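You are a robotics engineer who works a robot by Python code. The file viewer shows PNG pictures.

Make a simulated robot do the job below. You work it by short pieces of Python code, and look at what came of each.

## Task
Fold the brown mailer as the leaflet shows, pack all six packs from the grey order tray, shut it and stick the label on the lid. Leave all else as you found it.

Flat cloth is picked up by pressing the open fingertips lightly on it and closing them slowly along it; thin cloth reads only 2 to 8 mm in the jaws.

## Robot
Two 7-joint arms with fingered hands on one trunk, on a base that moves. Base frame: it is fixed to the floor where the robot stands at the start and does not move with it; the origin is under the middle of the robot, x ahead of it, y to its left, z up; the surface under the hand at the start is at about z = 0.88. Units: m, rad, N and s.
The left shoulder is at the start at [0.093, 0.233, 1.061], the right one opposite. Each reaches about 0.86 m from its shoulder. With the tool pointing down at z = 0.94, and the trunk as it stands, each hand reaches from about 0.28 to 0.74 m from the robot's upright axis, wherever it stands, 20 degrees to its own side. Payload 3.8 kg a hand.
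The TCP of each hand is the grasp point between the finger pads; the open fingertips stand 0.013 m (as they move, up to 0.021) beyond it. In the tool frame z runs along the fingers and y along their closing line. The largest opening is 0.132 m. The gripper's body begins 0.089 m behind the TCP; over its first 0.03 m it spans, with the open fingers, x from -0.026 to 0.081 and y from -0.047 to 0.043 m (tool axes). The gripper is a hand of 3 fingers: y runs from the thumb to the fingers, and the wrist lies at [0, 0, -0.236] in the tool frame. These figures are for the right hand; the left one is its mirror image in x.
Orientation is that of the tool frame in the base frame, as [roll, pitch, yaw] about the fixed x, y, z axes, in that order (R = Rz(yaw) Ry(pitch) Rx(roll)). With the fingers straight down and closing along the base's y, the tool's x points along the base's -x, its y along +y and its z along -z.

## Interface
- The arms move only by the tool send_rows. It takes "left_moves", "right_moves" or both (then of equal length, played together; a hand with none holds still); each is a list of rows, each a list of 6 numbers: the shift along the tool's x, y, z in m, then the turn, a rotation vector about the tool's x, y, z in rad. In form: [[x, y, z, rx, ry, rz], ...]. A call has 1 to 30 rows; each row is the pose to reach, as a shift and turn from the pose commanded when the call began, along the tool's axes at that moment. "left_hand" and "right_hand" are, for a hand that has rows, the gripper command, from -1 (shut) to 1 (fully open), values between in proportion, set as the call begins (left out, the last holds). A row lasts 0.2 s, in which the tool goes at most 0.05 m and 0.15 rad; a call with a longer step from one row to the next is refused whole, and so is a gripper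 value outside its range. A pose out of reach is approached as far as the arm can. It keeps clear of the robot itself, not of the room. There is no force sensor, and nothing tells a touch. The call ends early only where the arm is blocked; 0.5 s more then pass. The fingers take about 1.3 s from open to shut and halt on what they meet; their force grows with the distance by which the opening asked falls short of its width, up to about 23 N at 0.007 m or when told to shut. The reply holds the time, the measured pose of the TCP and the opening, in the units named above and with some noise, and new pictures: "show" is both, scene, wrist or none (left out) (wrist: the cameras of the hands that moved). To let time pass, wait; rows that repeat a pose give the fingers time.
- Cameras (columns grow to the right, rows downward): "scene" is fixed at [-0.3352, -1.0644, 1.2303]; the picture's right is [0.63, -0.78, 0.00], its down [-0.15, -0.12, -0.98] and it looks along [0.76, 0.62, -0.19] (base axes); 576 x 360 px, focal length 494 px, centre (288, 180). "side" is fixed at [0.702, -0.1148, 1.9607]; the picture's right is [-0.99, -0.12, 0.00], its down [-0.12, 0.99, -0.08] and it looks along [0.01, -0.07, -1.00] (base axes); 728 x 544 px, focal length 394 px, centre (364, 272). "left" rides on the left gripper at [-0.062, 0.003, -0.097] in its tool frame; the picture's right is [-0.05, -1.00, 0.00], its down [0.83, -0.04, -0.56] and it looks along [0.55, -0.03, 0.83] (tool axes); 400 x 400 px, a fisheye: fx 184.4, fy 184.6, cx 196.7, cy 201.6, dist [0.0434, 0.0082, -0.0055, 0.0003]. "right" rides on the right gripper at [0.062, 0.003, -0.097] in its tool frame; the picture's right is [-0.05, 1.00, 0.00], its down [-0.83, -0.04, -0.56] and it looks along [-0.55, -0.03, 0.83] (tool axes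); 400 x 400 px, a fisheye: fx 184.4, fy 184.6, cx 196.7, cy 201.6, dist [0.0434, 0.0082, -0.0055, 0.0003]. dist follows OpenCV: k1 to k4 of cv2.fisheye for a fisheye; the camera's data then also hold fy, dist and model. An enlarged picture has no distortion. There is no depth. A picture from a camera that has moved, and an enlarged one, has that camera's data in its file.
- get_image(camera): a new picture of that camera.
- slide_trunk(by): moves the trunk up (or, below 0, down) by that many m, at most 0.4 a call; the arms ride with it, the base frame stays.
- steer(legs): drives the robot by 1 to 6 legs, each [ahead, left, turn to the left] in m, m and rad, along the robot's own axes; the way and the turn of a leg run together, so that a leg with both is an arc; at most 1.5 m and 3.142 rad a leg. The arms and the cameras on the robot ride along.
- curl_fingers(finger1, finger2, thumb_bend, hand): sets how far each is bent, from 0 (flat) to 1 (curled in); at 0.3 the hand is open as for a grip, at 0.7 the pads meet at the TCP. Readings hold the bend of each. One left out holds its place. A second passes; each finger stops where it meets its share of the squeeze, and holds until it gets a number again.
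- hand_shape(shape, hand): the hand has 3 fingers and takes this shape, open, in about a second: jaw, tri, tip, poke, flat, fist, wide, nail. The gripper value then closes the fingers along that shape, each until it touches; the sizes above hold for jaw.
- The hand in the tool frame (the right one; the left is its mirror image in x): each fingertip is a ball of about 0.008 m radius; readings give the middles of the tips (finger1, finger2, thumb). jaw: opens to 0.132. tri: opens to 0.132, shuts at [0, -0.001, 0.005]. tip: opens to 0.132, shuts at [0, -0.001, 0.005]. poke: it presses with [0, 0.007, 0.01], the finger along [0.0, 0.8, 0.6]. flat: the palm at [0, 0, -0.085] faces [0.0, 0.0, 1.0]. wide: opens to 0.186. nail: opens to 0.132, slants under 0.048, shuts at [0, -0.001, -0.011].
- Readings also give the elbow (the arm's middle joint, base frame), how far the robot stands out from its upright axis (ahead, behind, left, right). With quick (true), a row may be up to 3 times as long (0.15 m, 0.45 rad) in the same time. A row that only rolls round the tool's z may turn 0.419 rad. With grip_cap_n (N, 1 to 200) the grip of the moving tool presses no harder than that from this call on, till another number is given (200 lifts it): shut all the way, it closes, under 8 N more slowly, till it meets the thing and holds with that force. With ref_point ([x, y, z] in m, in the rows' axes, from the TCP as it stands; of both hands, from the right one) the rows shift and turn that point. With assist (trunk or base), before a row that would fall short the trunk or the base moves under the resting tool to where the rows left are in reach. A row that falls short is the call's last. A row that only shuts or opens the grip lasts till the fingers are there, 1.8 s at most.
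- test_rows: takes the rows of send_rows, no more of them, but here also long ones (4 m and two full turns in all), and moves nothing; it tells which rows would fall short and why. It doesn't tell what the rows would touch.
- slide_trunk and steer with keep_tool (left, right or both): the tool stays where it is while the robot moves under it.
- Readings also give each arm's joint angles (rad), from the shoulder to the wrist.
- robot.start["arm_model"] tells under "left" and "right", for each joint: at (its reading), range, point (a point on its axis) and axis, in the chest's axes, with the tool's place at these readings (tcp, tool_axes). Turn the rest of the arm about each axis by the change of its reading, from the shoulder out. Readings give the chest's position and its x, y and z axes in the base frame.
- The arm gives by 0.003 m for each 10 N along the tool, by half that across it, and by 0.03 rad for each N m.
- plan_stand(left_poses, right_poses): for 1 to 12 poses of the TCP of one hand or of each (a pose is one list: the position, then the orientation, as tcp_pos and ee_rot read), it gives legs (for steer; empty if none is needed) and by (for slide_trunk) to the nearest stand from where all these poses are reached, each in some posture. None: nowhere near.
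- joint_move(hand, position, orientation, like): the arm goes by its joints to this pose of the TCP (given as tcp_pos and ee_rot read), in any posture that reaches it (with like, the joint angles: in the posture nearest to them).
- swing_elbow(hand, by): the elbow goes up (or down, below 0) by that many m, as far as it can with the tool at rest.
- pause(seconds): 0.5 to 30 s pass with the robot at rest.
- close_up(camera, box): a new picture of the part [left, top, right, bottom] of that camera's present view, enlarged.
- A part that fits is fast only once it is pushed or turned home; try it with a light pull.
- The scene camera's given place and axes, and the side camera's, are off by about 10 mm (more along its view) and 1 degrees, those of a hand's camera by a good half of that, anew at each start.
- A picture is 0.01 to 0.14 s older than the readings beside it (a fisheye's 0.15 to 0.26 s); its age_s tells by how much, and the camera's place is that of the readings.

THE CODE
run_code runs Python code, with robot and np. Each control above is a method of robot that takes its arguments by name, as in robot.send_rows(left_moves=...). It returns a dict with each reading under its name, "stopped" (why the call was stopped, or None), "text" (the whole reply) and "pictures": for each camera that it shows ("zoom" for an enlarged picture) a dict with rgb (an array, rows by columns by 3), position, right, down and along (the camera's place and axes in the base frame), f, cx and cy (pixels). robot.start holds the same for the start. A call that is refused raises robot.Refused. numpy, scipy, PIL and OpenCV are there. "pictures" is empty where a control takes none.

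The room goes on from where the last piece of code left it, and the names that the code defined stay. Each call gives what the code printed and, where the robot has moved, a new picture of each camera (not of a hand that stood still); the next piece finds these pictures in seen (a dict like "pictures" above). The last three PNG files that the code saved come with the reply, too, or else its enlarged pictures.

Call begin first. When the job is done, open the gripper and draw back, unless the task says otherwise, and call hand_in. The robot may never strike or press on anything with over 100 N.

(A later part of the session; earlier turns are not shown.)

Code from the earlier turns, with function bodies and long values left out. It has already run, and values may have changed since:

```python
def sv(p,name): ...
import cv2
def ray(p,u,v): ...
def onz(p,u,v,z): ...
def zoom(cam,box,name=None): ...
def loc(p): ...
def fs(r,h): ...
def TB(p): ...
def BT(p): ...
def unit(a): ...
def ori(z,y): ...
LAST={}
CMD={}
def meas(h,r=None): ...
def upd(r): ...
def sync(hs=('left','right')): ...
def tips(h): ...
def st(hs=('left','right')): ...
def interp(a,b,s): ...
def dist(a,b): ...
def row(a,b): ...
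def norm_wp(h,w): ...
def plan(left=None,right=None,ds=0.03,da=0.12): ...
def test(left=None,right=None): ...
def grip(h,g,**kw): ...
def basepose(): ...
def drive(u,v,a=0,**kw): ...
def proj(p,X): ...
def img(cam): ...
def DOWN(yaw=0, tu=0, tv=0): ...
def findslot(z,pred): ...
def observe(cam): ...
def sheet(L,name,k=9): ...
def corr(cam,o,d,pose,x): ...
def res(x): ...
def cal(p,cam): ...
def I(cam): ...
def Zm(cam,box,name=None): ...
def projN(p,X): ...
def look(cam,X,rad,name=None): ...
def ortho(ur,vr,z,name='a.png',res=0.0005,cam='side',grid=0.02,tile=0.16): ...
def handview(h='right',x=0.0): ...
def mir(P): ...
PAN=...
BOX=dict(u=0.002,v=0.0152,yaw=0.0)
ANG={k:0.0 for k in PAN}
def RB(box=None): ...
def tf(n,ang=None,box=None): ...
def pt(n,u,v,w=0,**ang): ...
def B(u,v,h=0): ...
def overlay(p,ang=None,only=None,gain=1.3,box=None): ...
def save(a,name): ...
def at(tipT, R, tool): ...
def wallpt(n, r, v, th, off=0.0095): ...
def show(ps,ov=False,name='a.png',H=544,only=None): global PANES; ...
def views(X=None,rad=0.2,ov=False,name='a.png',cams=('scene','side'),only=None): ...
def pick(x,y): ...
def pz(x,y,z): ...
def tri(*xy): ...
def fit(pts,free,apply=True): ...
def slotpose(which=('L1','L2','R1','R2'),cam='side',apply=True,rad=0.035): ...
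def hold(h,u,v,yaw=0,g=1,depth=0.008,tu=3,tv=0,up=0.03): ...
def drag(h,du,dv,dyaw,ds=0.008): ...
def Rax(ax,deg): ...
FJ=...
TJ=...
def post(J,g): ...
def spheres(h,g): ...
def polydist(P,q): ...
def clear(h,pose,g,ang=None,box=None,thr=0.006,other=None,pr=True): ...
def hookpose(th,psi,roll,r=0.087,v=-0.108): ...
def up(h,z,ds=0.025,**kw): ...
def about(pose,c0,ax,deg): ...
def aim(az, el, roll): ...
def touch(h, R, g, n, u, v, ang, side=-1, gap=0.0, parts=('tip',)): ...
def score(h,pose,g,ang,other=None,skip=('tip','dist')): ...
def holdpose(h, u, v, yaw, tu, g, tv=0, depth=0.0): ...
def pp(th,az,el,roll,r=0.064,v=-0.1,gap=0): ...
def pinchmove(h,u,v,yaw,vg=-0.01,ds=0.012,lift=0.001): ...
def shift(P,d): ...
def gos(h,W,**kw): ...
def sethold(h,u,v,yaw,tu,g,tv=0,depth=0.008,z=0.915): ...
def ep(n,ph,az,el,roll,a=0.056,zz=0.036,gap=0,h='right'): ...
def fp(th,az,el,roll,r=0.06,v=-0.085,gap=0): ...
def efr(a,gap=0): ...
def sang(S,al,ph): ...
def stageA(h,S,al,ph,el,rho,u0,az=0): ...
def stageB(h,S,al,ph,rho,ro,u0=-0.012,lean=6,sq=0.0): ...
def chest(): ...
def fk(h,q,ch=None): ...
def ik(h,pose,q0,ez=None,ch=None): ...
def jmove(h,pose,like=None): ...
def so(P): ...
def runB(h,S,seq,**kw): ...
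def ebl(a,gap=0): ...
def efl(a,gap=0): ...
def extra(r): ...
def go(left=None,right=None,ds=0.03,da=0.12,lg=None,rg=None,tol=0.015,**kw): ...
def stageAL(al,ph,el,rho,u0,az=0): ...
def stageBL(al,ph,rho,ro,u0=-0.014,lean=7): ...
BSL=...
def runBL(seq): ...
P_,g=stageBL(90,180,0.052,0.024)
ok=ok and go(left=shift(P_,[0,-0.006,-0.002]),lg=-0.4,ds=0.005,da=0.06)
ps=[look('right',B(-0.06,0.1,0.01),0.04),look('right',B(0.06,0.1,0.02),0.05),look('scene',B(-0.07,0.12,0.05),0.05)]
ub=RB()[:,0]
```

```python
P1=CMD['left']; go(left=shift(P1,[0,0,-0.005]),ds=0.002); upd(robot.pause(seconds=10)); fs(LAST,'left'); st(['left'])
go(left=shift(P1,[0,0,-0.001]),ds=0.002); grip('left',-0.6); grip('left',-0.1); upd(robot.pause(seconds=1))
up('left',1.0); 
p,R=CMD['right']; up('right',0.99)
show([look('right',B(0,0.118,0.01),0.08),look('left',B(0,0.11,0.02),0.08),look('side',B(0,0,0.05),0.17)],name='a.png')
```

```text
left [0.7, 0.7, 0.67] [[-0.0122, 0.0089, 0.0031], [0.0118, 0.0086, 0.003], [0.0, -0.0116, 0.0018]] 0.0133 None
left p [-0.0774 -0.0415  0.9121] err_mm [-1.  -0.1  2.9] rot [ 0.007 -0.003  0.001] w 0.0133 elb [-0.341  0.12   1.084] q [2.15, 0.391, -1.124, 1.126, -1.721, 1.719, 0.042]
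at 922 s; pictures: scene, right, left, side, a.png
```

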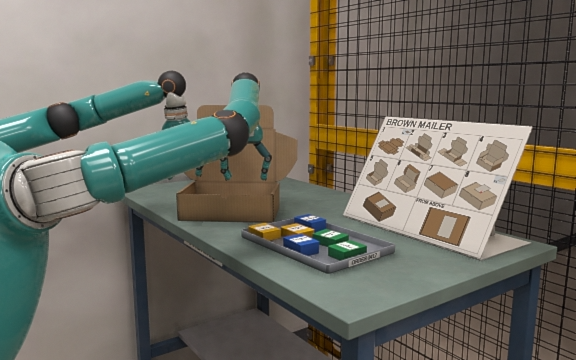

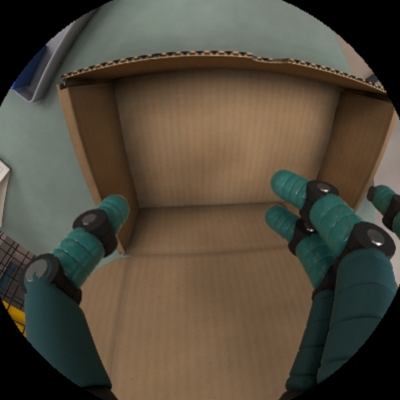

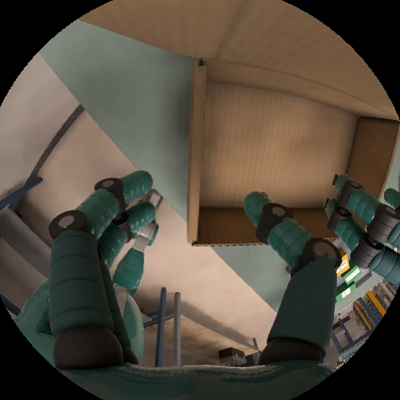

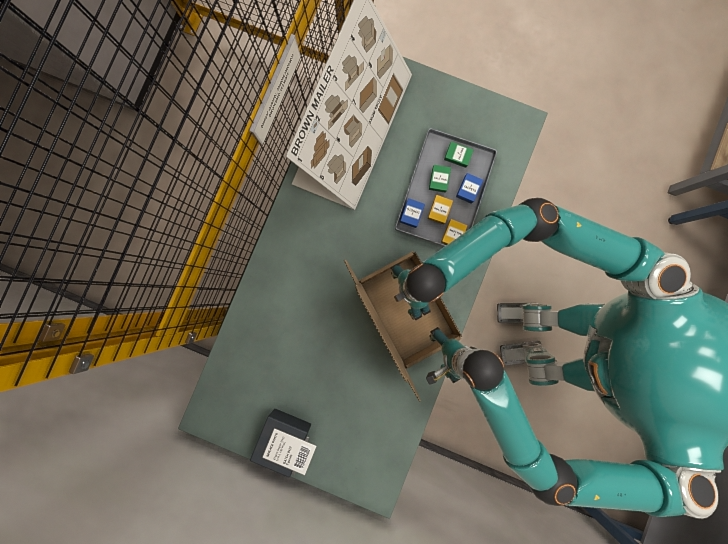

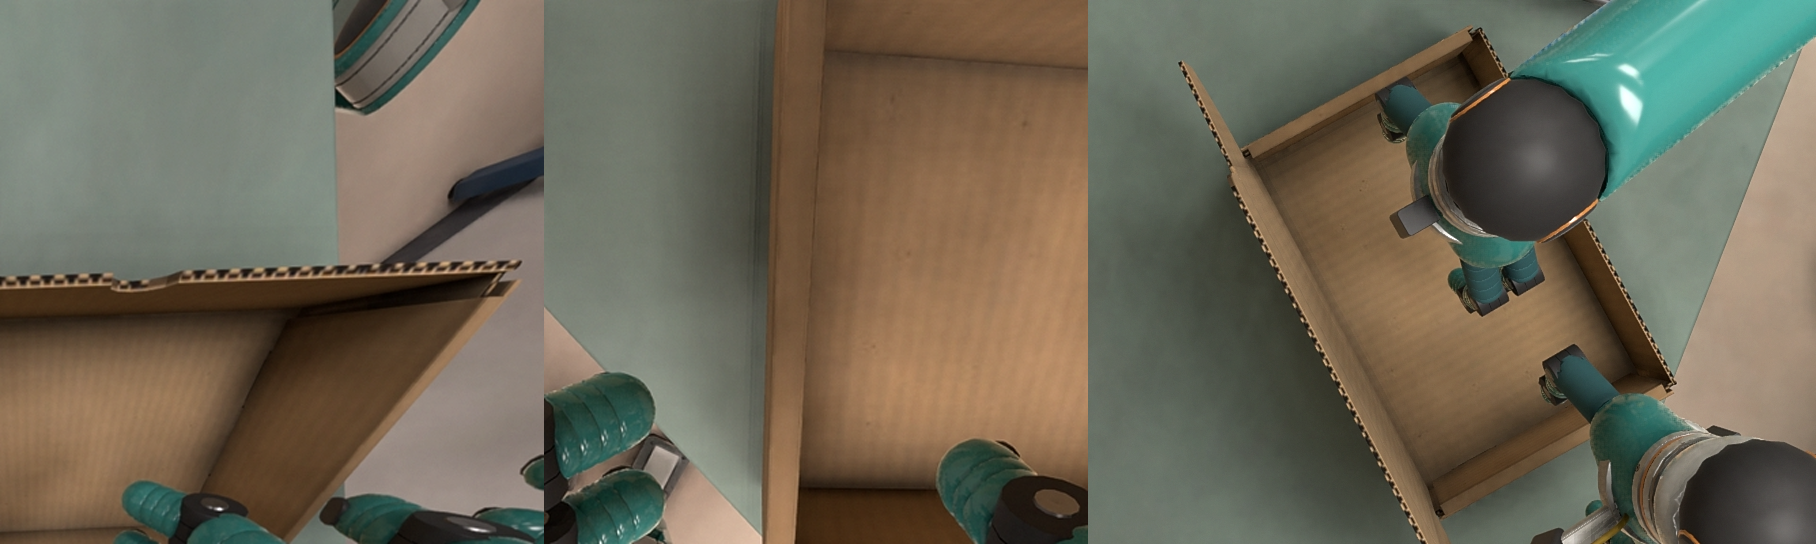

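```python
ANG.update(earBL=90,earFL=90,front=87,back=87.5); BOX['u']-=0.0; 
p,R=CMD['left']; go(left=[(p+[-0.06,0.04,0.02],R),(np.array([-0.3,0.09,1.04]),DOWN(25,15))],lg=-1); st(['left'])
go(right=(B(-0.012,-0.121,0.115),DOWN(BOX['yaw'],3)),rg=-0.2); ok=go(right=(B(-0.012,-0.121,0.05),DOWN(BOX['yaw'],3)),ds=0.015)
if ok:
    grip('right',-1,grip_cap_n=20); upd(robot.pause(seconds=0.5)); p,R=CMD['right']; go(right=(p+[0,0,0.001],R))
    drag('right',-0.015-BOX['u'],-0.07-BOX['v'],-1-BOX['yaw'],ds=0.012); upd(robot.pause(seconds=0.5))
    grip('right',-0.2,grip_cap_n=200); up('right',1.02); go(right=(np.array([-0.2,-0.27,1.05]),DOWN(10,12)),rg=1)
    drive(-0.6,-0.24,np.radians(0),keep_tool='right'); sync(); st()
show([look('side',B(0,0,0.07),0.17),look('scene',B(0,0,0.07),0.15)],name='a.png')
```

```text
left p [-0.3     0.089   1.0419] err_mm [ 0.  -1.   1.9] rot [ 0.001 -0.001  0.   ] w 0.0 elb [-0.538  0.31   1.165] q [2.185, 1.278, -0.963, 2.108, -1.26, 1.714, -0.187]
base [-0.5952 -0.2442  0.0053] None
left p [-0.1641 -0.1035  1.0416] err_mm [0. 0. 0.] rot [0. 0. 0.] w 0.0 elb [-0.281  0.198  1.175] q [2.185, 1.281, -0.977, 2.11, -1.262, 1.703, -0.188]
right p [-0.2018 -0.2631  1.0524] err_mm [0. 0. 0.] rot [0. 0. 0.] w 0.1314 elb [-0.227 -0.553  1.223] q [2.429, 0.887, -1.131, 1.981, 1.925, -1.763, -0.049]
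at 947 s; pictures: scene, right, left, side, a.png
```

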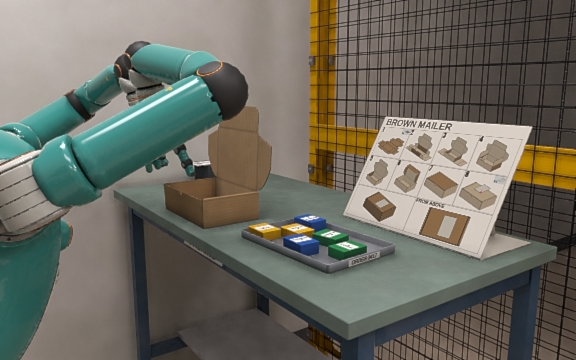

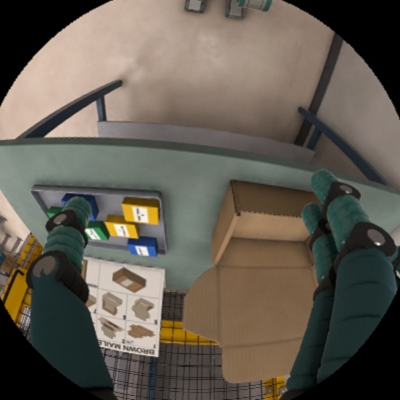

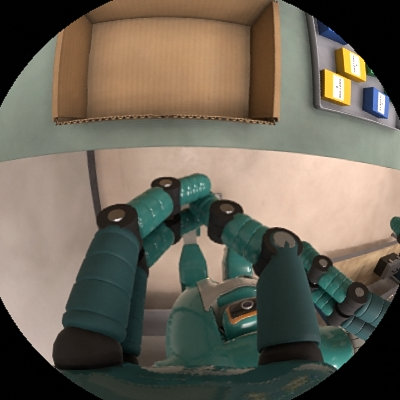

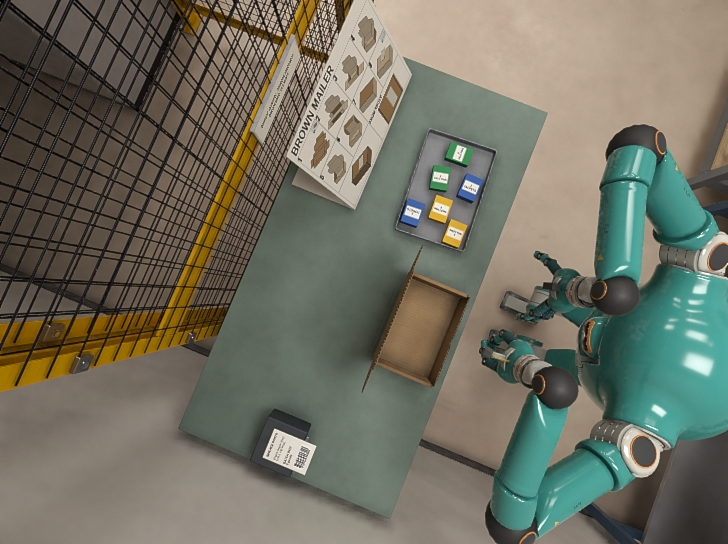

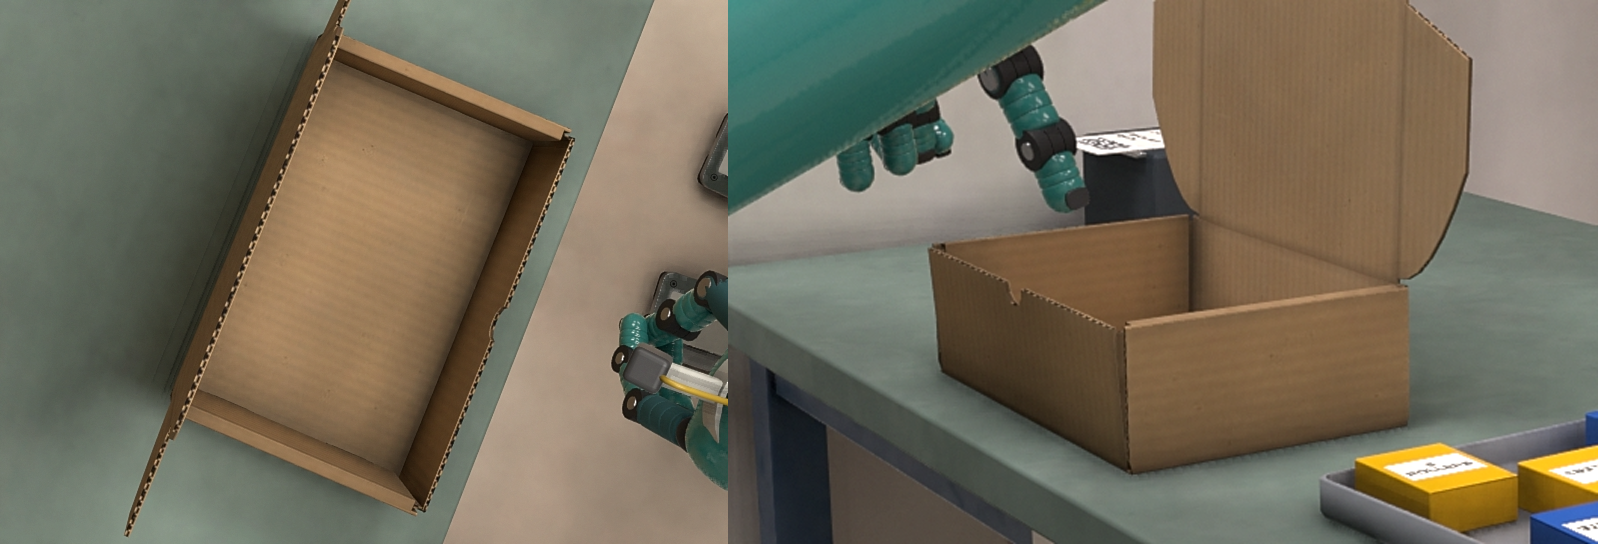

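```python
import inspect
st()
a=I('side'); b=I('scene')
save(a['rgb'],'side.png'); save(b['rgb'],'scene.png')
```

```text
left p [-0.1641 -0.1035  1.0416] err_mm [0. 0. 0.] rot [0. 0. 0.] w 0.0 elb [-0.281  0.198  1.175] q [2.185, 1.281, -0.977, 2.11, -1.262, 1.703, -0.188]
right p [-0.2018 -0.2631  1.0524] err_mm [0. 0. 0.] rot [0. 0. 0.] w 0.1314 elb [-0.227 -0.553  1.223] q [2.429, 0.887, -1.131, 1.981, 1.925, -1.763, -0.049]
at 947 s; pictures: side.png, scene.png
```

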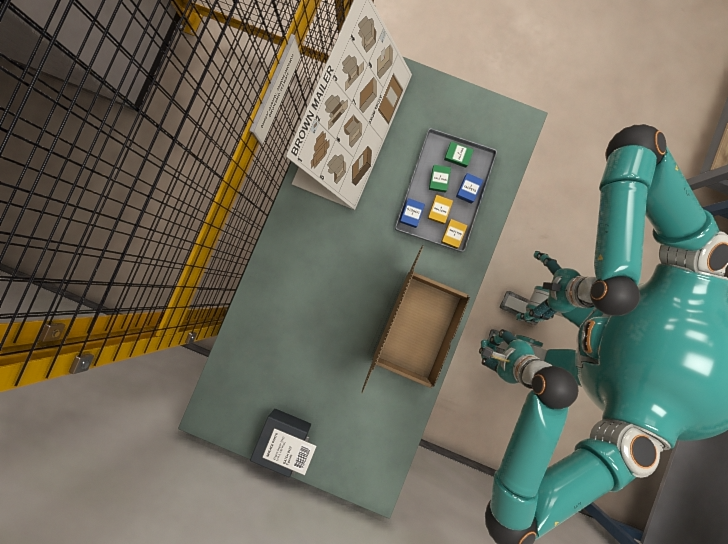

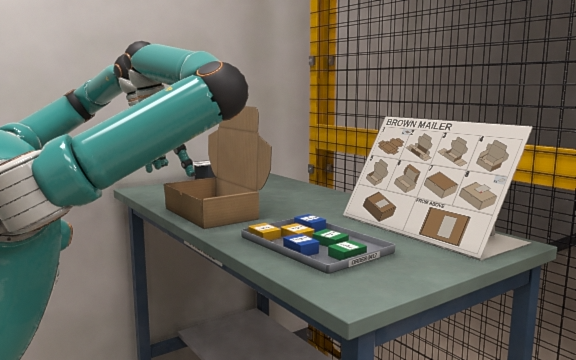

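```python
print(BOX,ANG)
views(B(0,0,0.12),0.24,ov=True,name='a.png')
```

```text
{'u': -0.015000000000000003, 'v': -0.07, 'yaw': -1.0} {'base': 0.0, 'front': 87, 'back': 87.5, 'lid': 0, 'tuck': 0.0, 'earFL': 90, 'earBL': 90, 'flapL': 0.0, 'sideL': 90, 'spineL': 90.0, 'innerL': 90.0, 'earFR': 90, 'earBR': 90, 'flapR': 0.0, 'sideR': 90, 'spineR': 90.0, 'innerR': 90.0}
at 947 s; pictures: a.png
```

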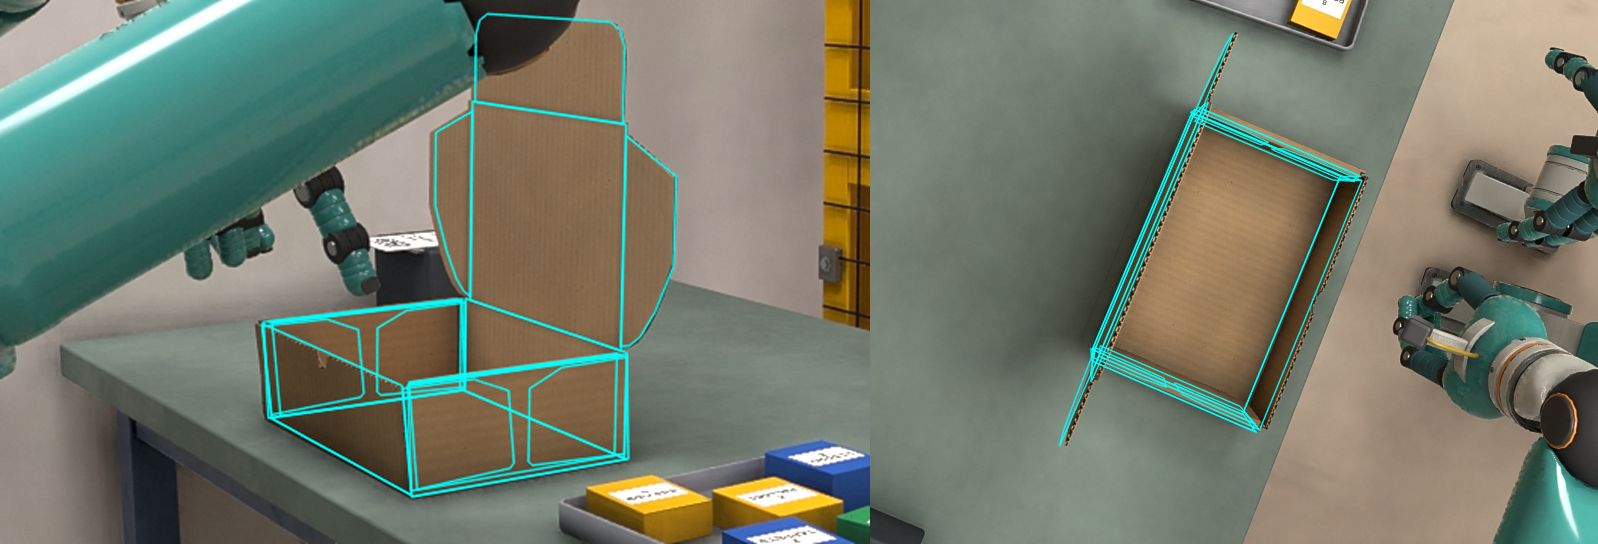

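```python
print(PAN)
views(np.array([0.04,-0.46,0.9]),0.19,name='a.png')
```

```text
{'base': (None, None, None, [(-0.0785, -0.1245), (0.0785, -0.1245), (0.0785, 0.1245), (-0.0785, 0.1245)]), 'front': ('base', (-0.0785, 0), (-1, 0), [(-0.0785, -0.1215), (-0.1505, -0.1215), (-0.1505, 0.1215), (-0.0785, 0.1215)]), 'back': ('base', (0.0785, 0), (1, 0), [(0.0785, -0.1215), (0.1515, -0.1215), (0.1515, 0.1215), (0.0785, 0.1215)]), 'lid': ('back', (0.1515, 0), (1, 0), [(0.1515, -0.1135), (0.3045, -0.1135), (0.3045, 0.1135), (0.1515, 0.1135)]), 'tuck': ('lid', (0.3045, 0), (1, 0), [(0.3045, -0.109), (0.355, -0.109), (0.366, -0.103), (0.371, -0.09), (0.371, 0.09), (0.366, 0.103), (0.355, 0.109), (0.3045, 0.109)]), 'earFL': ('front', (0, 0.1215), (0, 1), [(-0.0815, 0.1215), (-0.14850000000000002, 0.1215), (-0.14550000000000002, 0.171), (-0.1335, 0.195), (-0.0845, 0.195), (-0.0815, 0.192)]), 'earBL': ('back', (0, 0.1215), (0, 1), [(0.0815, 0.1215), (0.14850000000000002, 0.1215), (0.14550000000000002, 0.171), (0.1335, 0.195), (0.0845, 0.195), (0.0815, 0.192)]), 'flapL': ('lid', (0, 0.1135), (0, 1), [(0.1545, 0.1135), (0.297, 0.1135), (0.276, 0.177), (0.218, 0.177), (0.185, 0.156), (0.165, 0.138), (0.157, 0.125)]), 'sideL': ('base', (0, 0.1245), (0, 1), [(-0.08, 0.1245), (0.08, 0.1245), (0.08, 0.1968), (-0.08, 0.1968)]), 'spineL': ('sideL', (0, 0.1968), (0, 1), [(-0.076, 0.1968), (0.076, 0.1968), (0.076, 0.2033), (-0.076, 0.2033)]), 'innerL': ('spineL', (0, 0.2033), (0, 1), [(-0.076, 0.2033), (0.076, 0.2033), (0.073, 0.2738), (-0.073, 0.2738)]), 'earFR': ('front', (0, -0.1215), (0, -1), [(-0.0815, -0.1215), (-0.14850000000000002, -0.1215), (-0.14550000000000002, -0.171), (-0.1335, -0.195), (-0.0845, -0.195), (-0.0815, -0.192)]), 'earBR': ('back', (0, -0.1215), (0, -1), [(0.0815, -0.1215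), (0.14850000000000002, -0.1215), (0.14550000000000002, -0.171), (0.1335, -0.195), (0.0845, -0.195), (0.0815, -0.192)]), 'flapR': ('lid', (0, -0.1135), (0, -1), [(0.1545, -0.1135), (0.297, -0.1135), (0.276, -0.177), (0.218, -0.177), (0.185, -0.156), (0.165, -0.138), (0.157, -0.125)]), 'sideR': ('base', (0, -0.1245), (0, -1), [(-0.08, -0.1245), (0.08, -0.1245), (0.08, -0.1968), (-0.08, -0.1968)]), 'spineR': ('sideR', (0, -0.1968), (0, -1), [(-0.076, -0.1968), (0.076, -0.1968), (0.076, -0.2033), (-0.076, -0.2033)]), 'innerR': ('spineR', (0, -0.2033), (0, -1), [(-0.076, -0.2033), (0.076, -0.2033), (0.073, -0.2738), (-0.073, -0.2738)])}
at 947 s; pictures: a.png
```

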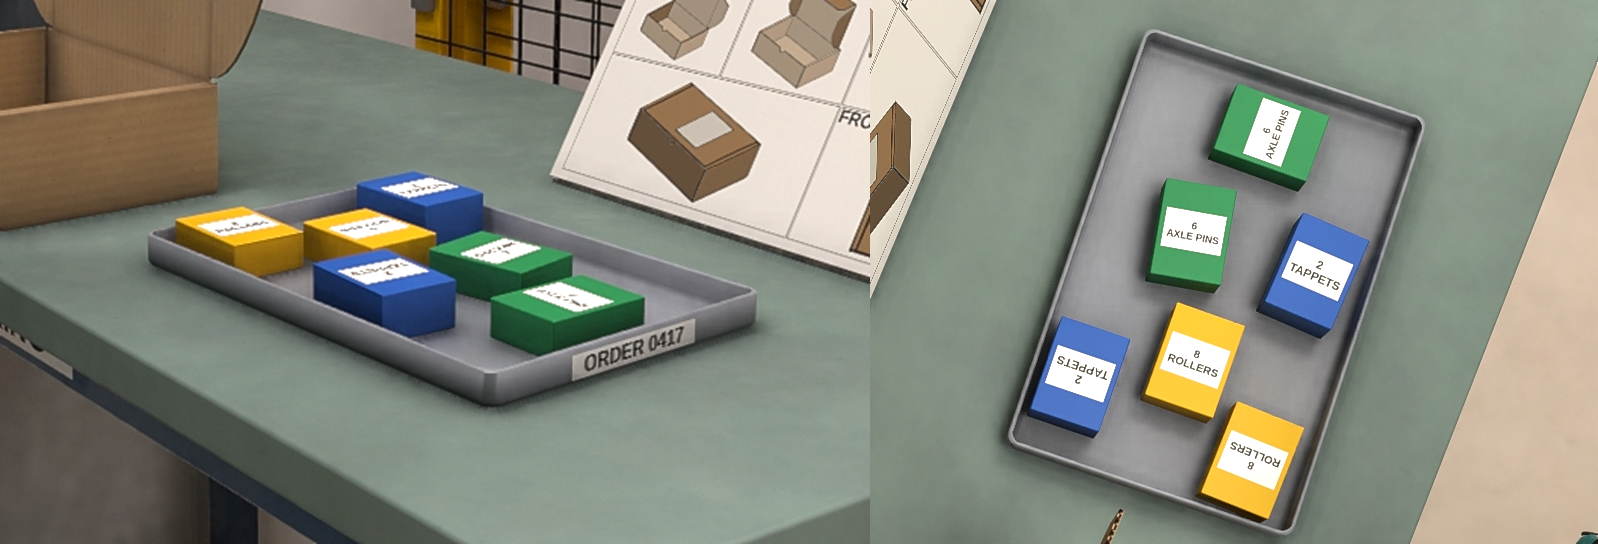

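```python
print('G1'); tri((551,321),(1329,114)); tri((492,300),(1302,180)); tri((644,297),(1238,85)); tri((581,277),(1210,150))
print('B1'); tri((383,295),(1369,240)); tri((314,262),(1329,330)); tri((455,279),(1303,213))
print('Y1'); tri((243,244),(1304,426)); tri((176,217),(1270,516)); tri((303,233),(1238,402))
print('tray'); tri((487,374),(1422,122)); tri((757,291),(1152,31)); tri((149,235),(1290,533))
ortho((-0.08,0.17),(-0.64,-0.26),0.915,'b.png',res=0.0004)
```

```text
G1
tri [ 0.0203 -0.5796  0.9094] res mm [np.float64(1.1), np.float64(1.1)]
tri [ 0.0209 -0.5323  0.9073] res mm [np.float64(0.6), np.float64(0.6)]
tri [ 0.0847 -0.5769  0.9084] res mm [np.float64(0.4), np.float64(0.4)]
tri [ 0.0854 -0.5289  0.9067] res mm [np.float64(0.1), np.float64(0.1)]
B1
tri [-0.0332 -0.5089  0.914 ] res mm [np.float64(0.3), np.float64(0.3)]
tri [-0.0303 -0.4428  0.9142] res mm [np.float64(0.4), np.float64(0.4)]
tri [ 0.0136 -0.5095  0.9139] res mm [np.float64(0.2), np.float64(0.2)]
Y1
tri [-0.0373 -0.3793  0.9099] res mm [np.float64(2.2), np.float64(2.2)]
tri [-0.0397 -0.314   0.9109] res mm [np.float64(0.1), np.float64(0.1)]
tri [ 0.0071 -0.3774  0.9082] res mm [np.float64(0.5), np.float64(0.5)]
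tray
tri [-0.04   -0.6019  0.9015] res mm [np.float64(0.7), np.float64(0.7)]
tri [ 0.1518 -0.5927  0.9029] res mm [np.float64(0.8), np.float64(0.8)]
tri [-0.057  -0.3106  0.902 ] res mm [np.float64(0.7), np.float64(0.7)]
at 947 s; pictures: b.png
```

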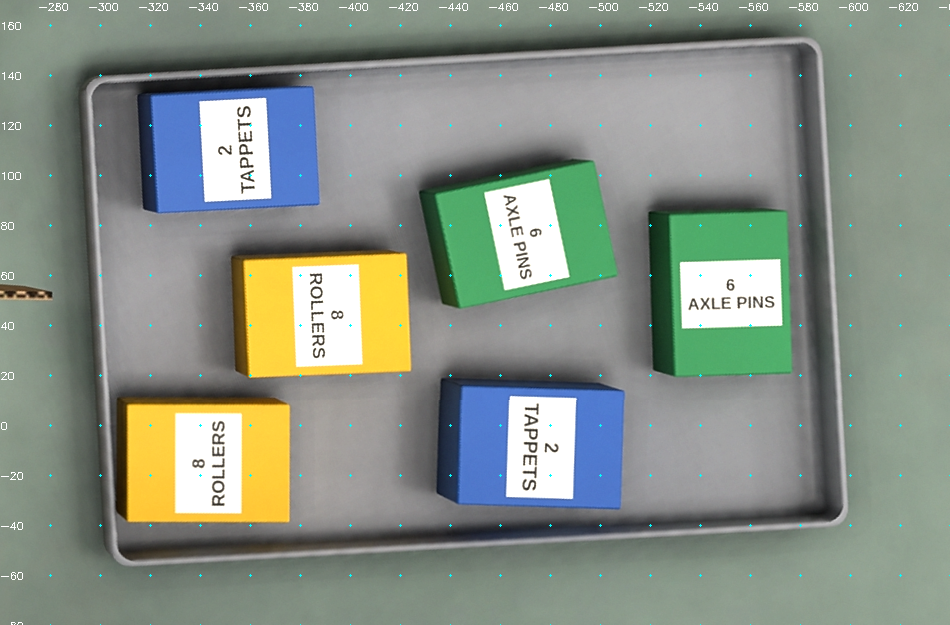

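```python
import time
for w in (0.047,0.056,0.065,0.075):
    g=w/0.066-1; print(w,round(g,3),np.round(post(FJ,g),4).tolist(),np.round(post(TJ,g),4).tolist())
print([j['range'] for j in robot.start['arm_model']['right']['joints']] if 'joints' in robot.start['arm_model']['right'] else robot.start['arm_model']['right'])
p=zoom('scene',[340,110,540,250]); save(cv2.resize(p['rgb'],None,fx=2,fy=2,interpolation=cv2.INTER_CUBIC),'a.png')
```

```text
0.047 -0.288 [[0.0551, -0.0436], [0.0473, -0.0111], [0.0314, 0.005]] [[-0.0531, -0.0471], [-0.0373, -0.016], [-0.0314, 0.004]]
0.056 -0.152 [[0.0566, -0.0444], [0.0505, -0.0117], [0.0357, 0.0052]] [[-0.0539, -0.048], [-0.0406, -0.0162], [-0.0362, 0.0042]]
0.065 -0.015 [[0.0581, -0.0452], [0.0536, -0.0124], [0.04, 0.0055]] [[-0.0547, -0.0489], [-0.0439, -0.0165], [-0.041, 0.0043]]
0.075 0.136 [[0.0597, -0.046], [0.0572, -0.0132], [0.0448, 0.0057]] [[-0.0555, -0.0499], [-0.0475, -0.0167], [-0.0463, 0.0045]]
{'at': [2.27469, 1.26379, -1.08856, 1.59907, 1.93313, -2.0101, -0.60371], 'range': [[-1.15192, 2.96706], [-0.40143, 2.56563], [-2.56563, 2.56563], [0.03491, 2.51327], [-2.86234, 2.86234], [-2.00713, 2.00713], [-3.00197, 3.00197]], 'point': [[0.02, -0.1739, 0.0], [0.0356, -0.233, 0.0321], [0.0776, -0.2983, 0.0897], [0.1833, -0.4293, 0.2429], [0.2194, -0.3777, 0.3202], [0.2684, -0.2269, 0.446], [0.2952, -0.2269, 0.3979]], 'axis': [[0.0, -0.9553, 0.2955], [0.6472, -0.2253, -0.7283], [0.4348, -0.6756, 0.5954], [-0.8638, -0.126, 0.4878], [0.2422, 0.7452, 0.6213], [0.7192, -0.5677, 0.4005], [0.4864, -0.0002, -0.8738]], 'slides': [False, False, False, False, False, False, False], 'tcp': [0.3834, -0.227, 0.2395], 'tool_axes': [[-0.8738, 0.0, -0.4864], [0.0001, 1.0, -0.0002], [0.4864, -0.0002, -0.8738]]}
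at 947 s; pictures: a.png
```

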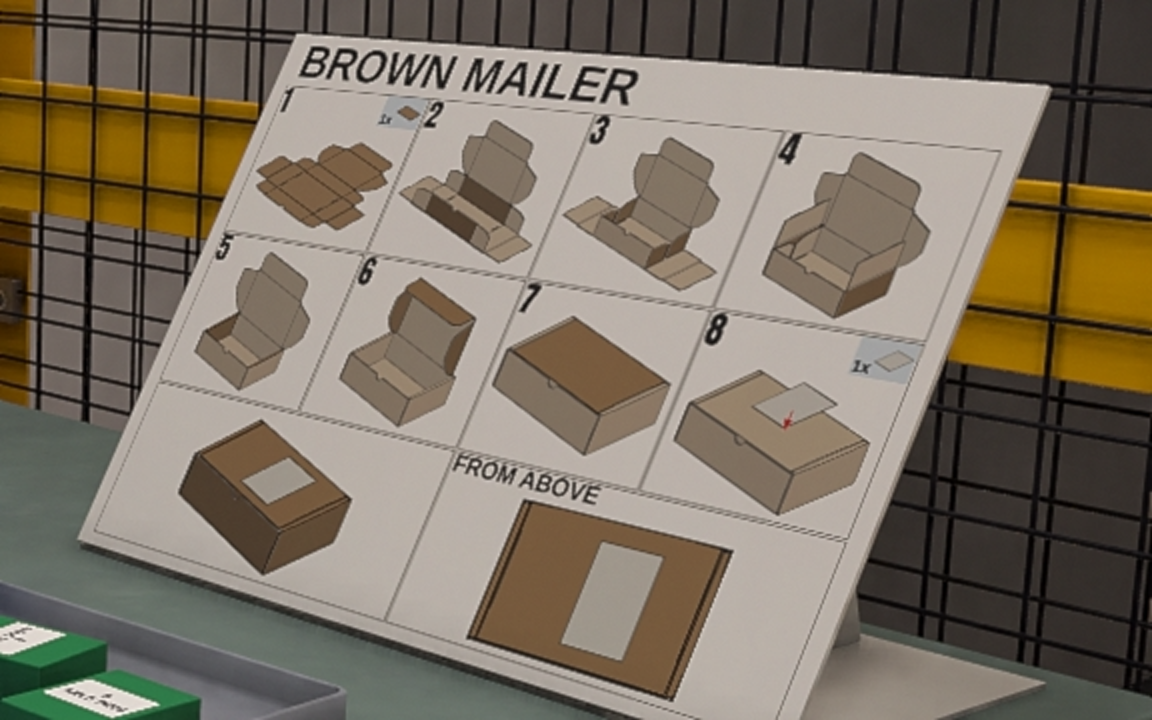

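```python
BOX['u']=-0.018; BOX['v']=-0.0705
PK={'Y1':[-0.0158,-0.3447,0.9095,0.0],'Y2':[0.0436,-0.3926,0.9095,1.9],'B1':[-0.0088,-0.4764,0.914,-1.8],'B2':[0.1104,-0.354,0.914,2.1],'G2':[0.076,-0.473,0.908,11.6],'G1':[0.0522,-0.555,0.908,91.3]}
# yaw: direction of the short axis (0 = along u)
ok=go(left=(np.array([-0.22,0.08,1.07]),CMD['left'][1]),right=(np.array([-0.18,-0.40,1.06]),DOWN(0,12)))
st()
if ok:
    drive(-0.5,-0.22,0); sync(); st()
RZ=lambda a:Rax([0,0,1],a)
for hy in (101.6,-78.4):
    R=RZ(hy)@DOWN(0,18); P=(np.array([0.076,-0.473,0.905]),R)
    q,d,e=ik('right',P,np.array(LAST['right_joints']),ez=1.2); print(hy,np.round(q,2),d,e)
for v in (0.04,-0.04):
    P=(B(0.04,v,0.024),RB()@DOWN(0,19)); q,d,e=ik('right',P,np.array(LAST['right_joints']),ez=1.2); print(np.round(q,2),d,e); clear('right',P,-0.15,thr=0.012)
save(I('side')['rgb'],'a.png')
```

```text
left p [-0.2195  0.084   1.0694] err_mm [ 0.5  4.  -0.6] rot [-0.001 -0.    -0.   ] w 0.0 elb [-0.468  0.297  1.168] q [1.998, 1.951, -0.81, 2.145, -1.025, 1.714, -0.756]
right p [-0.1797 -0.4016  1.0589] err_mm [ 0.3 -1.6 -1.1] rot [-0.003 -0.003  0.002] w 0.1314 elb [-0.285 -0.677  1.197] q [2.321, 1.319, -1.059, 2.112, 1.967, -1.805, -0.173]
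base [-0.5031 -0.2202  0.0063] None
left p [-0.1265  0.1079  1.0706] err_mm [0. 0. 0.] rot [0. 0. 0.] w 0.0 elb [-0.376  0.323  1.168] q [2.0, 1.948, -0.808, 2.143, -1.026, 1.717, -0.752]
right p [-0.0876 -0.3767  1.0602] err_mm [0. 0. 0.] rot [0. 0. 0.] w 0.1314 elb [-0.194 -0.654  1.196] q [2.321, 1.319, -1.061, 2.112, 1.967, -1.806, -0.173]
Traceback (most recent call last):
  File "code100", line 12, in <module>
    q,d,e=ik('right',P,np.array(LAST['right_joints']),ez=1.2); print(hy,np.round(q,2),d,e)
                                ~~~~^^^^^^^^^^^^^^^^
KeyError: 'right_joints'
at 950 s; pictures: scene, right, left, side
```

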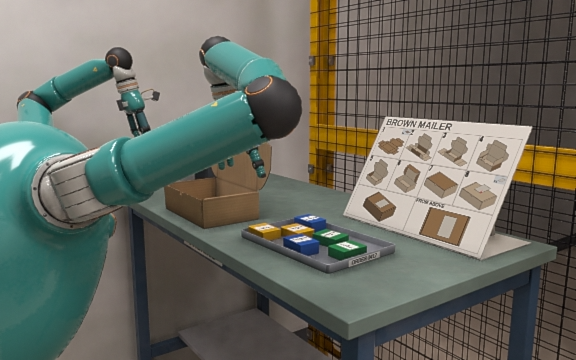

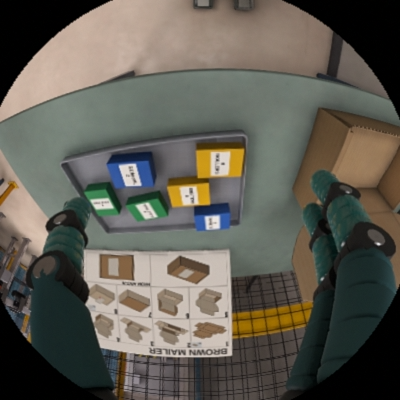

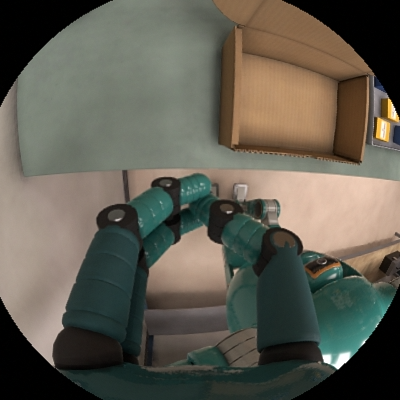

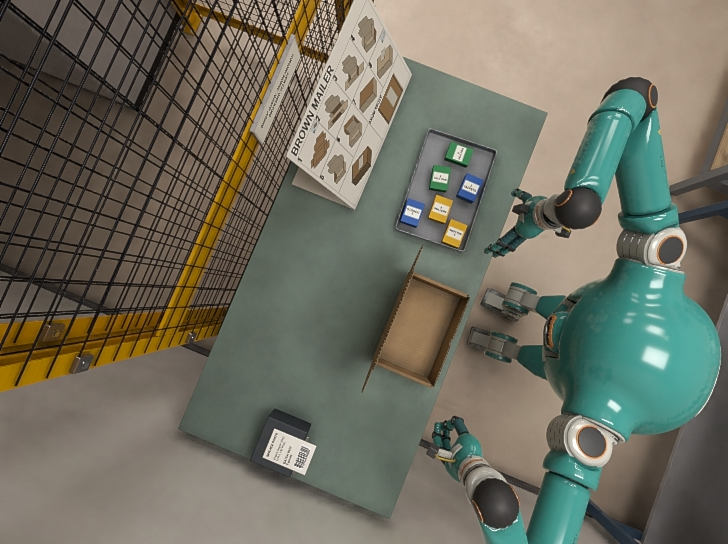

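```python
print([k for k in LAST if 'right' in k])
JK=[k for k in LAST if 'right' in k and np.size(LAST[k])==7][0]; print(JK)
def Q(h): return np.array(LAST[JK.replace('right',h)])
for hy in (101.6,-78.4):
    R=RZ(hy)@DOWN(0,18); P=(np.array([0.076,-0.473,0.905]),R)
    q,d,e=ik('right',P,Q('right'),ez=1.2); print(hy,np.round(q,2),d,e)
for v in (0.04,-0.04):
    P=(B(0.04,v,0.024),RB()@DOWN(0,19)); q,d,e=ik('right',P,Q('right'),ez=1.2); print(np.round(q,2),d,e); clear('right',P,-0.15,thr=0.012)
views(B(0,0,0.06),0.17,ov=False,name='a.png',cams=('side','left'))
```

```text
['right_tcp_pos', 'right_ee_rot', 'right_width', 'right_shape', 'right_bend', 'right_fingertips', 'right_joint angles', 'right_elbow', "right joints allow a turn about the tool's z of"]
right_joint angles
101.6 [ 2.43  1.28 -2.08  1.4   2.38 -1.25 -2.99] (np.float64(8.289809010381133e-05), np.float64(0.00035531339694020006)) [-0.1835 -0.6462  1.1933]
-78.4 [ 2.43  1.11 -1.94  1.59  1.76 -1.48  0.68] (np.float64(4.5975706077126104e-07), np.float64(1.0001586407415e-06)) [-0.1524 -0.5985  1.1999]
[ 2.58  0.19 -1.82  1.15  1.9  -1.22 -0.12] (np.float64(1.5277096844597286e-06), np.float64(2.8679183681994816e-06)) [-0.1476 -0.3055  1.1999]
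    f1tip/base:4 f1dist/base:8 f1tip/table:9 thtip/base:9 f1mid/innerL:10 f2mid/innerL:10 f2mid/spineL:11 f2tip/base:12
[ 2.48  0.47 -1.7   1.51  1.69 -1.27 -0.  ] (np.float64(6.97212480198044e-07), np.float64(7.315285347905464e-07)) [-0.1165 -0.3944  1.2   ]
    f1tip/base:4 f1dist/base:8 f1tip/table:9 thtip/base:9 f2tip/base:12
at 950 s; pictures: a.png
```

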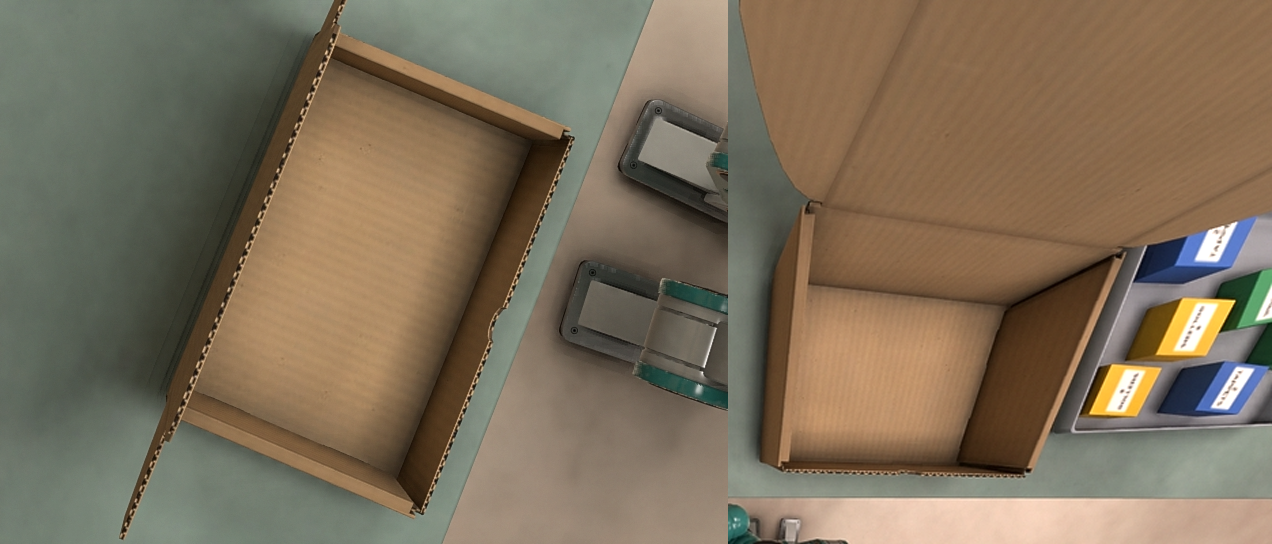

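```python
fit([('front',-0.1505,-0.1215,572,138),('front',-0.1505,0.1215,423,512),('flapL',0.276,0.177,124,538),('base',-0.077,-0.1165,531,141),('base',-0.077,0.1165,400,474)],['u','v','yaw','front','back'])
print(BOX)
GW=lambda w: w/0.066-1
def graspP(n,lean=19,dz=0.0115,off=0.0,hy=None):
    u,v,zt,yaw=PK[n]; hy=yaw-90 if hy is None else hy; R=RZ(hy)@DOWN(0,lean)
    c=np.array([u,v,zt-dz])+RZ(hy)@np.array([off,0,0])
    return at(c,R,[0,0,0.0047])
P=graspP('G2',dz=0.009); print(P[0])
clear('right',(P[0]+[0,0,0.05],P[1]),GW(0.066),thr=0.02)
ok=go(right=[(np.array([0.0,-0.47,1.02]),RZ(-40)@DOWN(0,15)),(P[0]+[0,0,0.04],P[1])],rg=GW(0.066)); st(['right']); print(tips('right'))
views(P[0]+[0,0,0.02],0.09,cams=('scene','side','right'))
```

```text
{'u': -0.0192, 'v': -0.0737, 'yaw': -0.3631, 'front': 86.5573, 'back': 87.4451} res [1.1 0.3 0.2 0.8 1.6]
{'u': -0.019241142114417836, 'v': -0.073695412671165, 'yaw': -0.36309583160076825}
[ 0.0757 -0.4715  0.9034]
    f1tip/tray:11 f1dist/tray:15 thtip/tray:16 f2tip/tray:19
right p [ 0.0746 -0.471   0.942 ] err_mm [-1.1  0.5 -1.4] rot [ 0.002 -0.002 -0.001] w 0.0658 elb [-0.14  -0.615  1.142] q [2.143, 1.129, -1.372, 1.564, 1.545, -1.845, 0.681]
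[[ 0.1122 -0.4531  0.9332]
 [ 0.117  -0.4752  0.9409]
 [ 0.0339 -0.4808  0.9375]]
at 953 s; pictures: scene, right, side
```

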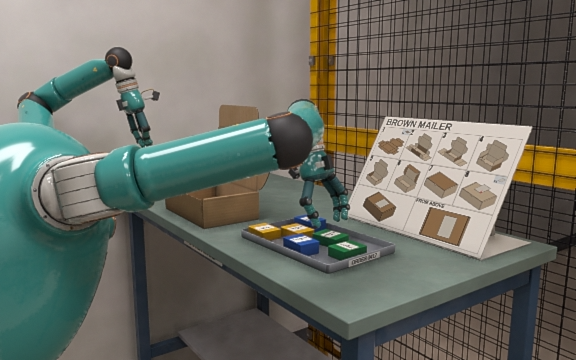

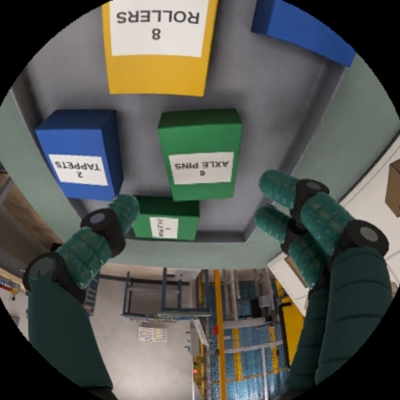

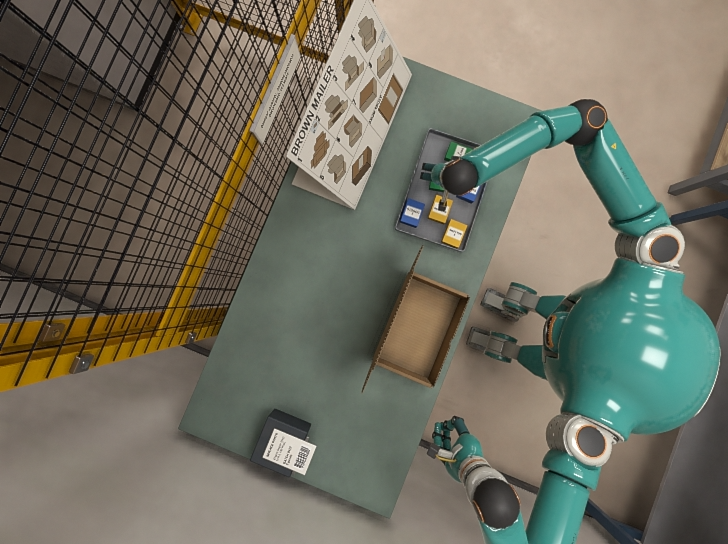

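```python
P=graspP('G2',dz=0.0085)
ok=go(right=(P[0]+[0.001,0,0.001],P[1]),ds=0.012); st(['right']); print(tips('right'))
if ok:
    grip('right',-1,grip_cap_n=12); fs(LAST,'right'); print(tips('right'))
    ok=up('right',0.96,ds=0.015); fs(LAST,'right')
views(CMD['right'][0],0.09,cams=('scene','right'),name='b.png')
import os; print(os.getcwd(),os.listdir('.')[:20])
```

```text
right p [ 0.0776 -0.4726  0.9034] err_mm [ 0.9 -1.1 -1.5] rot [-0.    -0.001  0.   ] w 0.0658 elb [-0.139 -0.618  1.126] q [2.082, 1.124, -1.407, 1.588, 1.513, -1.77, 0.707]
[[ 0.1152 -0.4548  0.8945]
 [ 0.12   -0.4768  0.9023]
 [ 0.0369 -0.4826  0.8989]]
right [0.57, 0.57, 0.57] [[0.0116, 0.03, 0.0046], [-0.0123, 0.0304, 0.005], [-0.0005, -0.0294, 0.0041]] 0.0434 None
[[ 0.1052 -0.4577  0.8948]
 [ 0.1101 -0.4799  0.9022]
 [ 0.0493 -0.4807  0.8992]]
right [0.57, 0.57, 0.57] [[0.0116, 0.03, 0.0046], [-0.0123, 0.0304, 0.005], [-0.0005, -0.0294, 0.0041]] 0.0431 None
/workdir/runs/start0 ['l1.png', 'now.json', '.link', 'l2.png', '.new', 'a.png', '.mark', 'c.png', 'scene.png', '.shown', 'l0.png', 'printed.txt', 'pics', 'side.png', 'b.png']
at 957 s; pictures: scene, right, side, b.png
```

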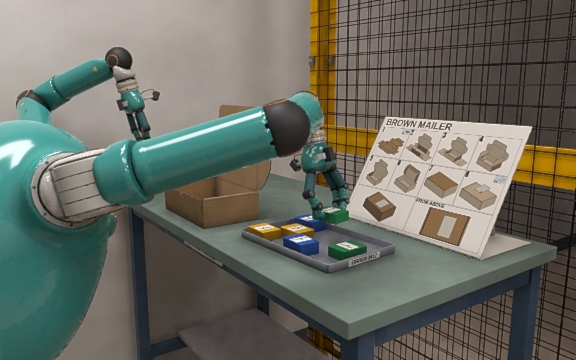

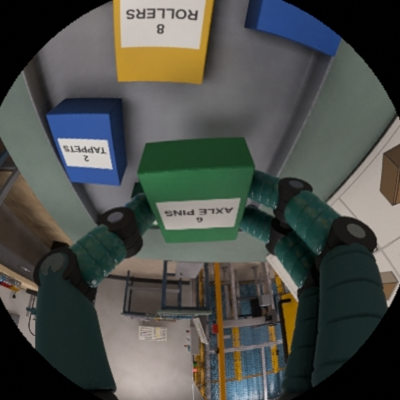

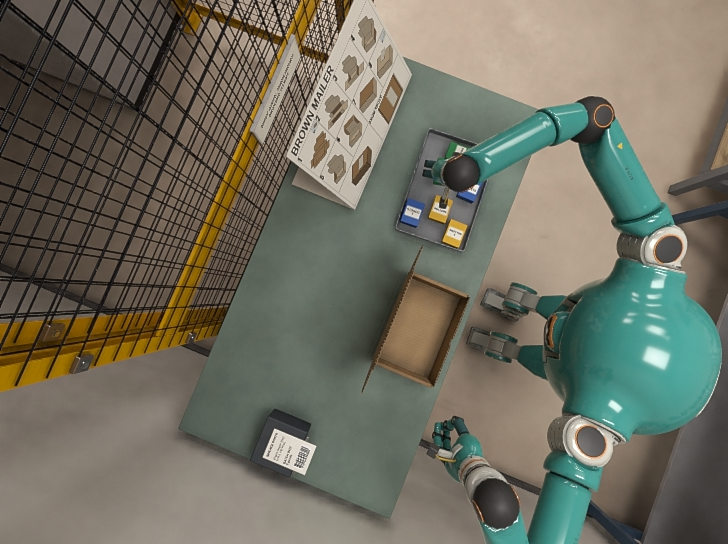

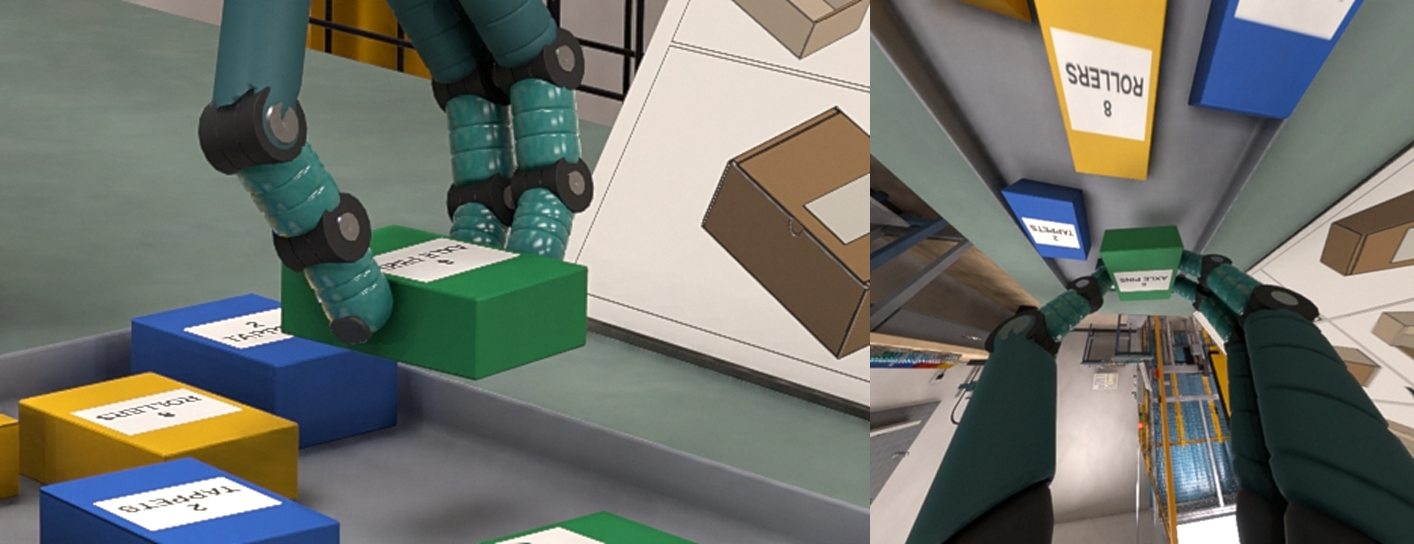

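```python
def placeP(u,v,zg,lean=19):
    R=RB()@DOWN(0,lean); p=B(u,v)-R@np.array([0,0,0.0047]); p[2]=zg; return (p,R)
def carry(u,v,zg,lean=19,uin=None):
    P=placeP(u,v,zg,lean); p,R=CMD['right']; uin=min(u,0.015) if uin is None else uin
    Pin=placeP(uin,v,zg,lean); 
    W=[(np.r_[p[:2],1.0],R),(np.array([-0.04,-0.36,1.01]),P[1]),(np.r_[-0.04,P[0][1],1.01],P[1]),(np.r_[Pin[0][:2],0.99],P[1])]
    if not go(right=W,ds=0.03): return False
    e=meas('right')[0]-CMD['right'][0]; print('err',np.round(e*1000,1),LAST['right_width'])
    return go(right=[(Pin[0]+[0,0,0.012],P[1]),(P[0]+[0,0,0.008],P[1])],ds=0.015)
ZG=0.9034
clear('right',placeP(0.039,0.04,ZG),GW(0.056),thr=0.012)
ok=carry(0.039,0.04,ZG); st(['right'])
views(B(0.0,0.03,0.04),0.13,cams=('scene','side','left'),name='c.png')
```

```text
f1tip/base:0 f1dist/base:4 f1tip/table:5 thtip/base:5 f2tip/base:8 f1dist/table:8 thdist/base:9 thtip/table:9 f1mid/innerL:10
err [-1.9  0.7  0. ] 0.0431
right p [ 0.0184 -0.0336  0.9107] err_mm [-0.1  0.3 -0.7] rot [ 0.003  0.008 -0.002] w 0.0431 elb [-0.121 -0.325  1.15 ] q [2.381, 0.223, -1.482, 1.182, 1.567, -1.45, -0.079]
at 965 s; pictures: scene, right, side
```

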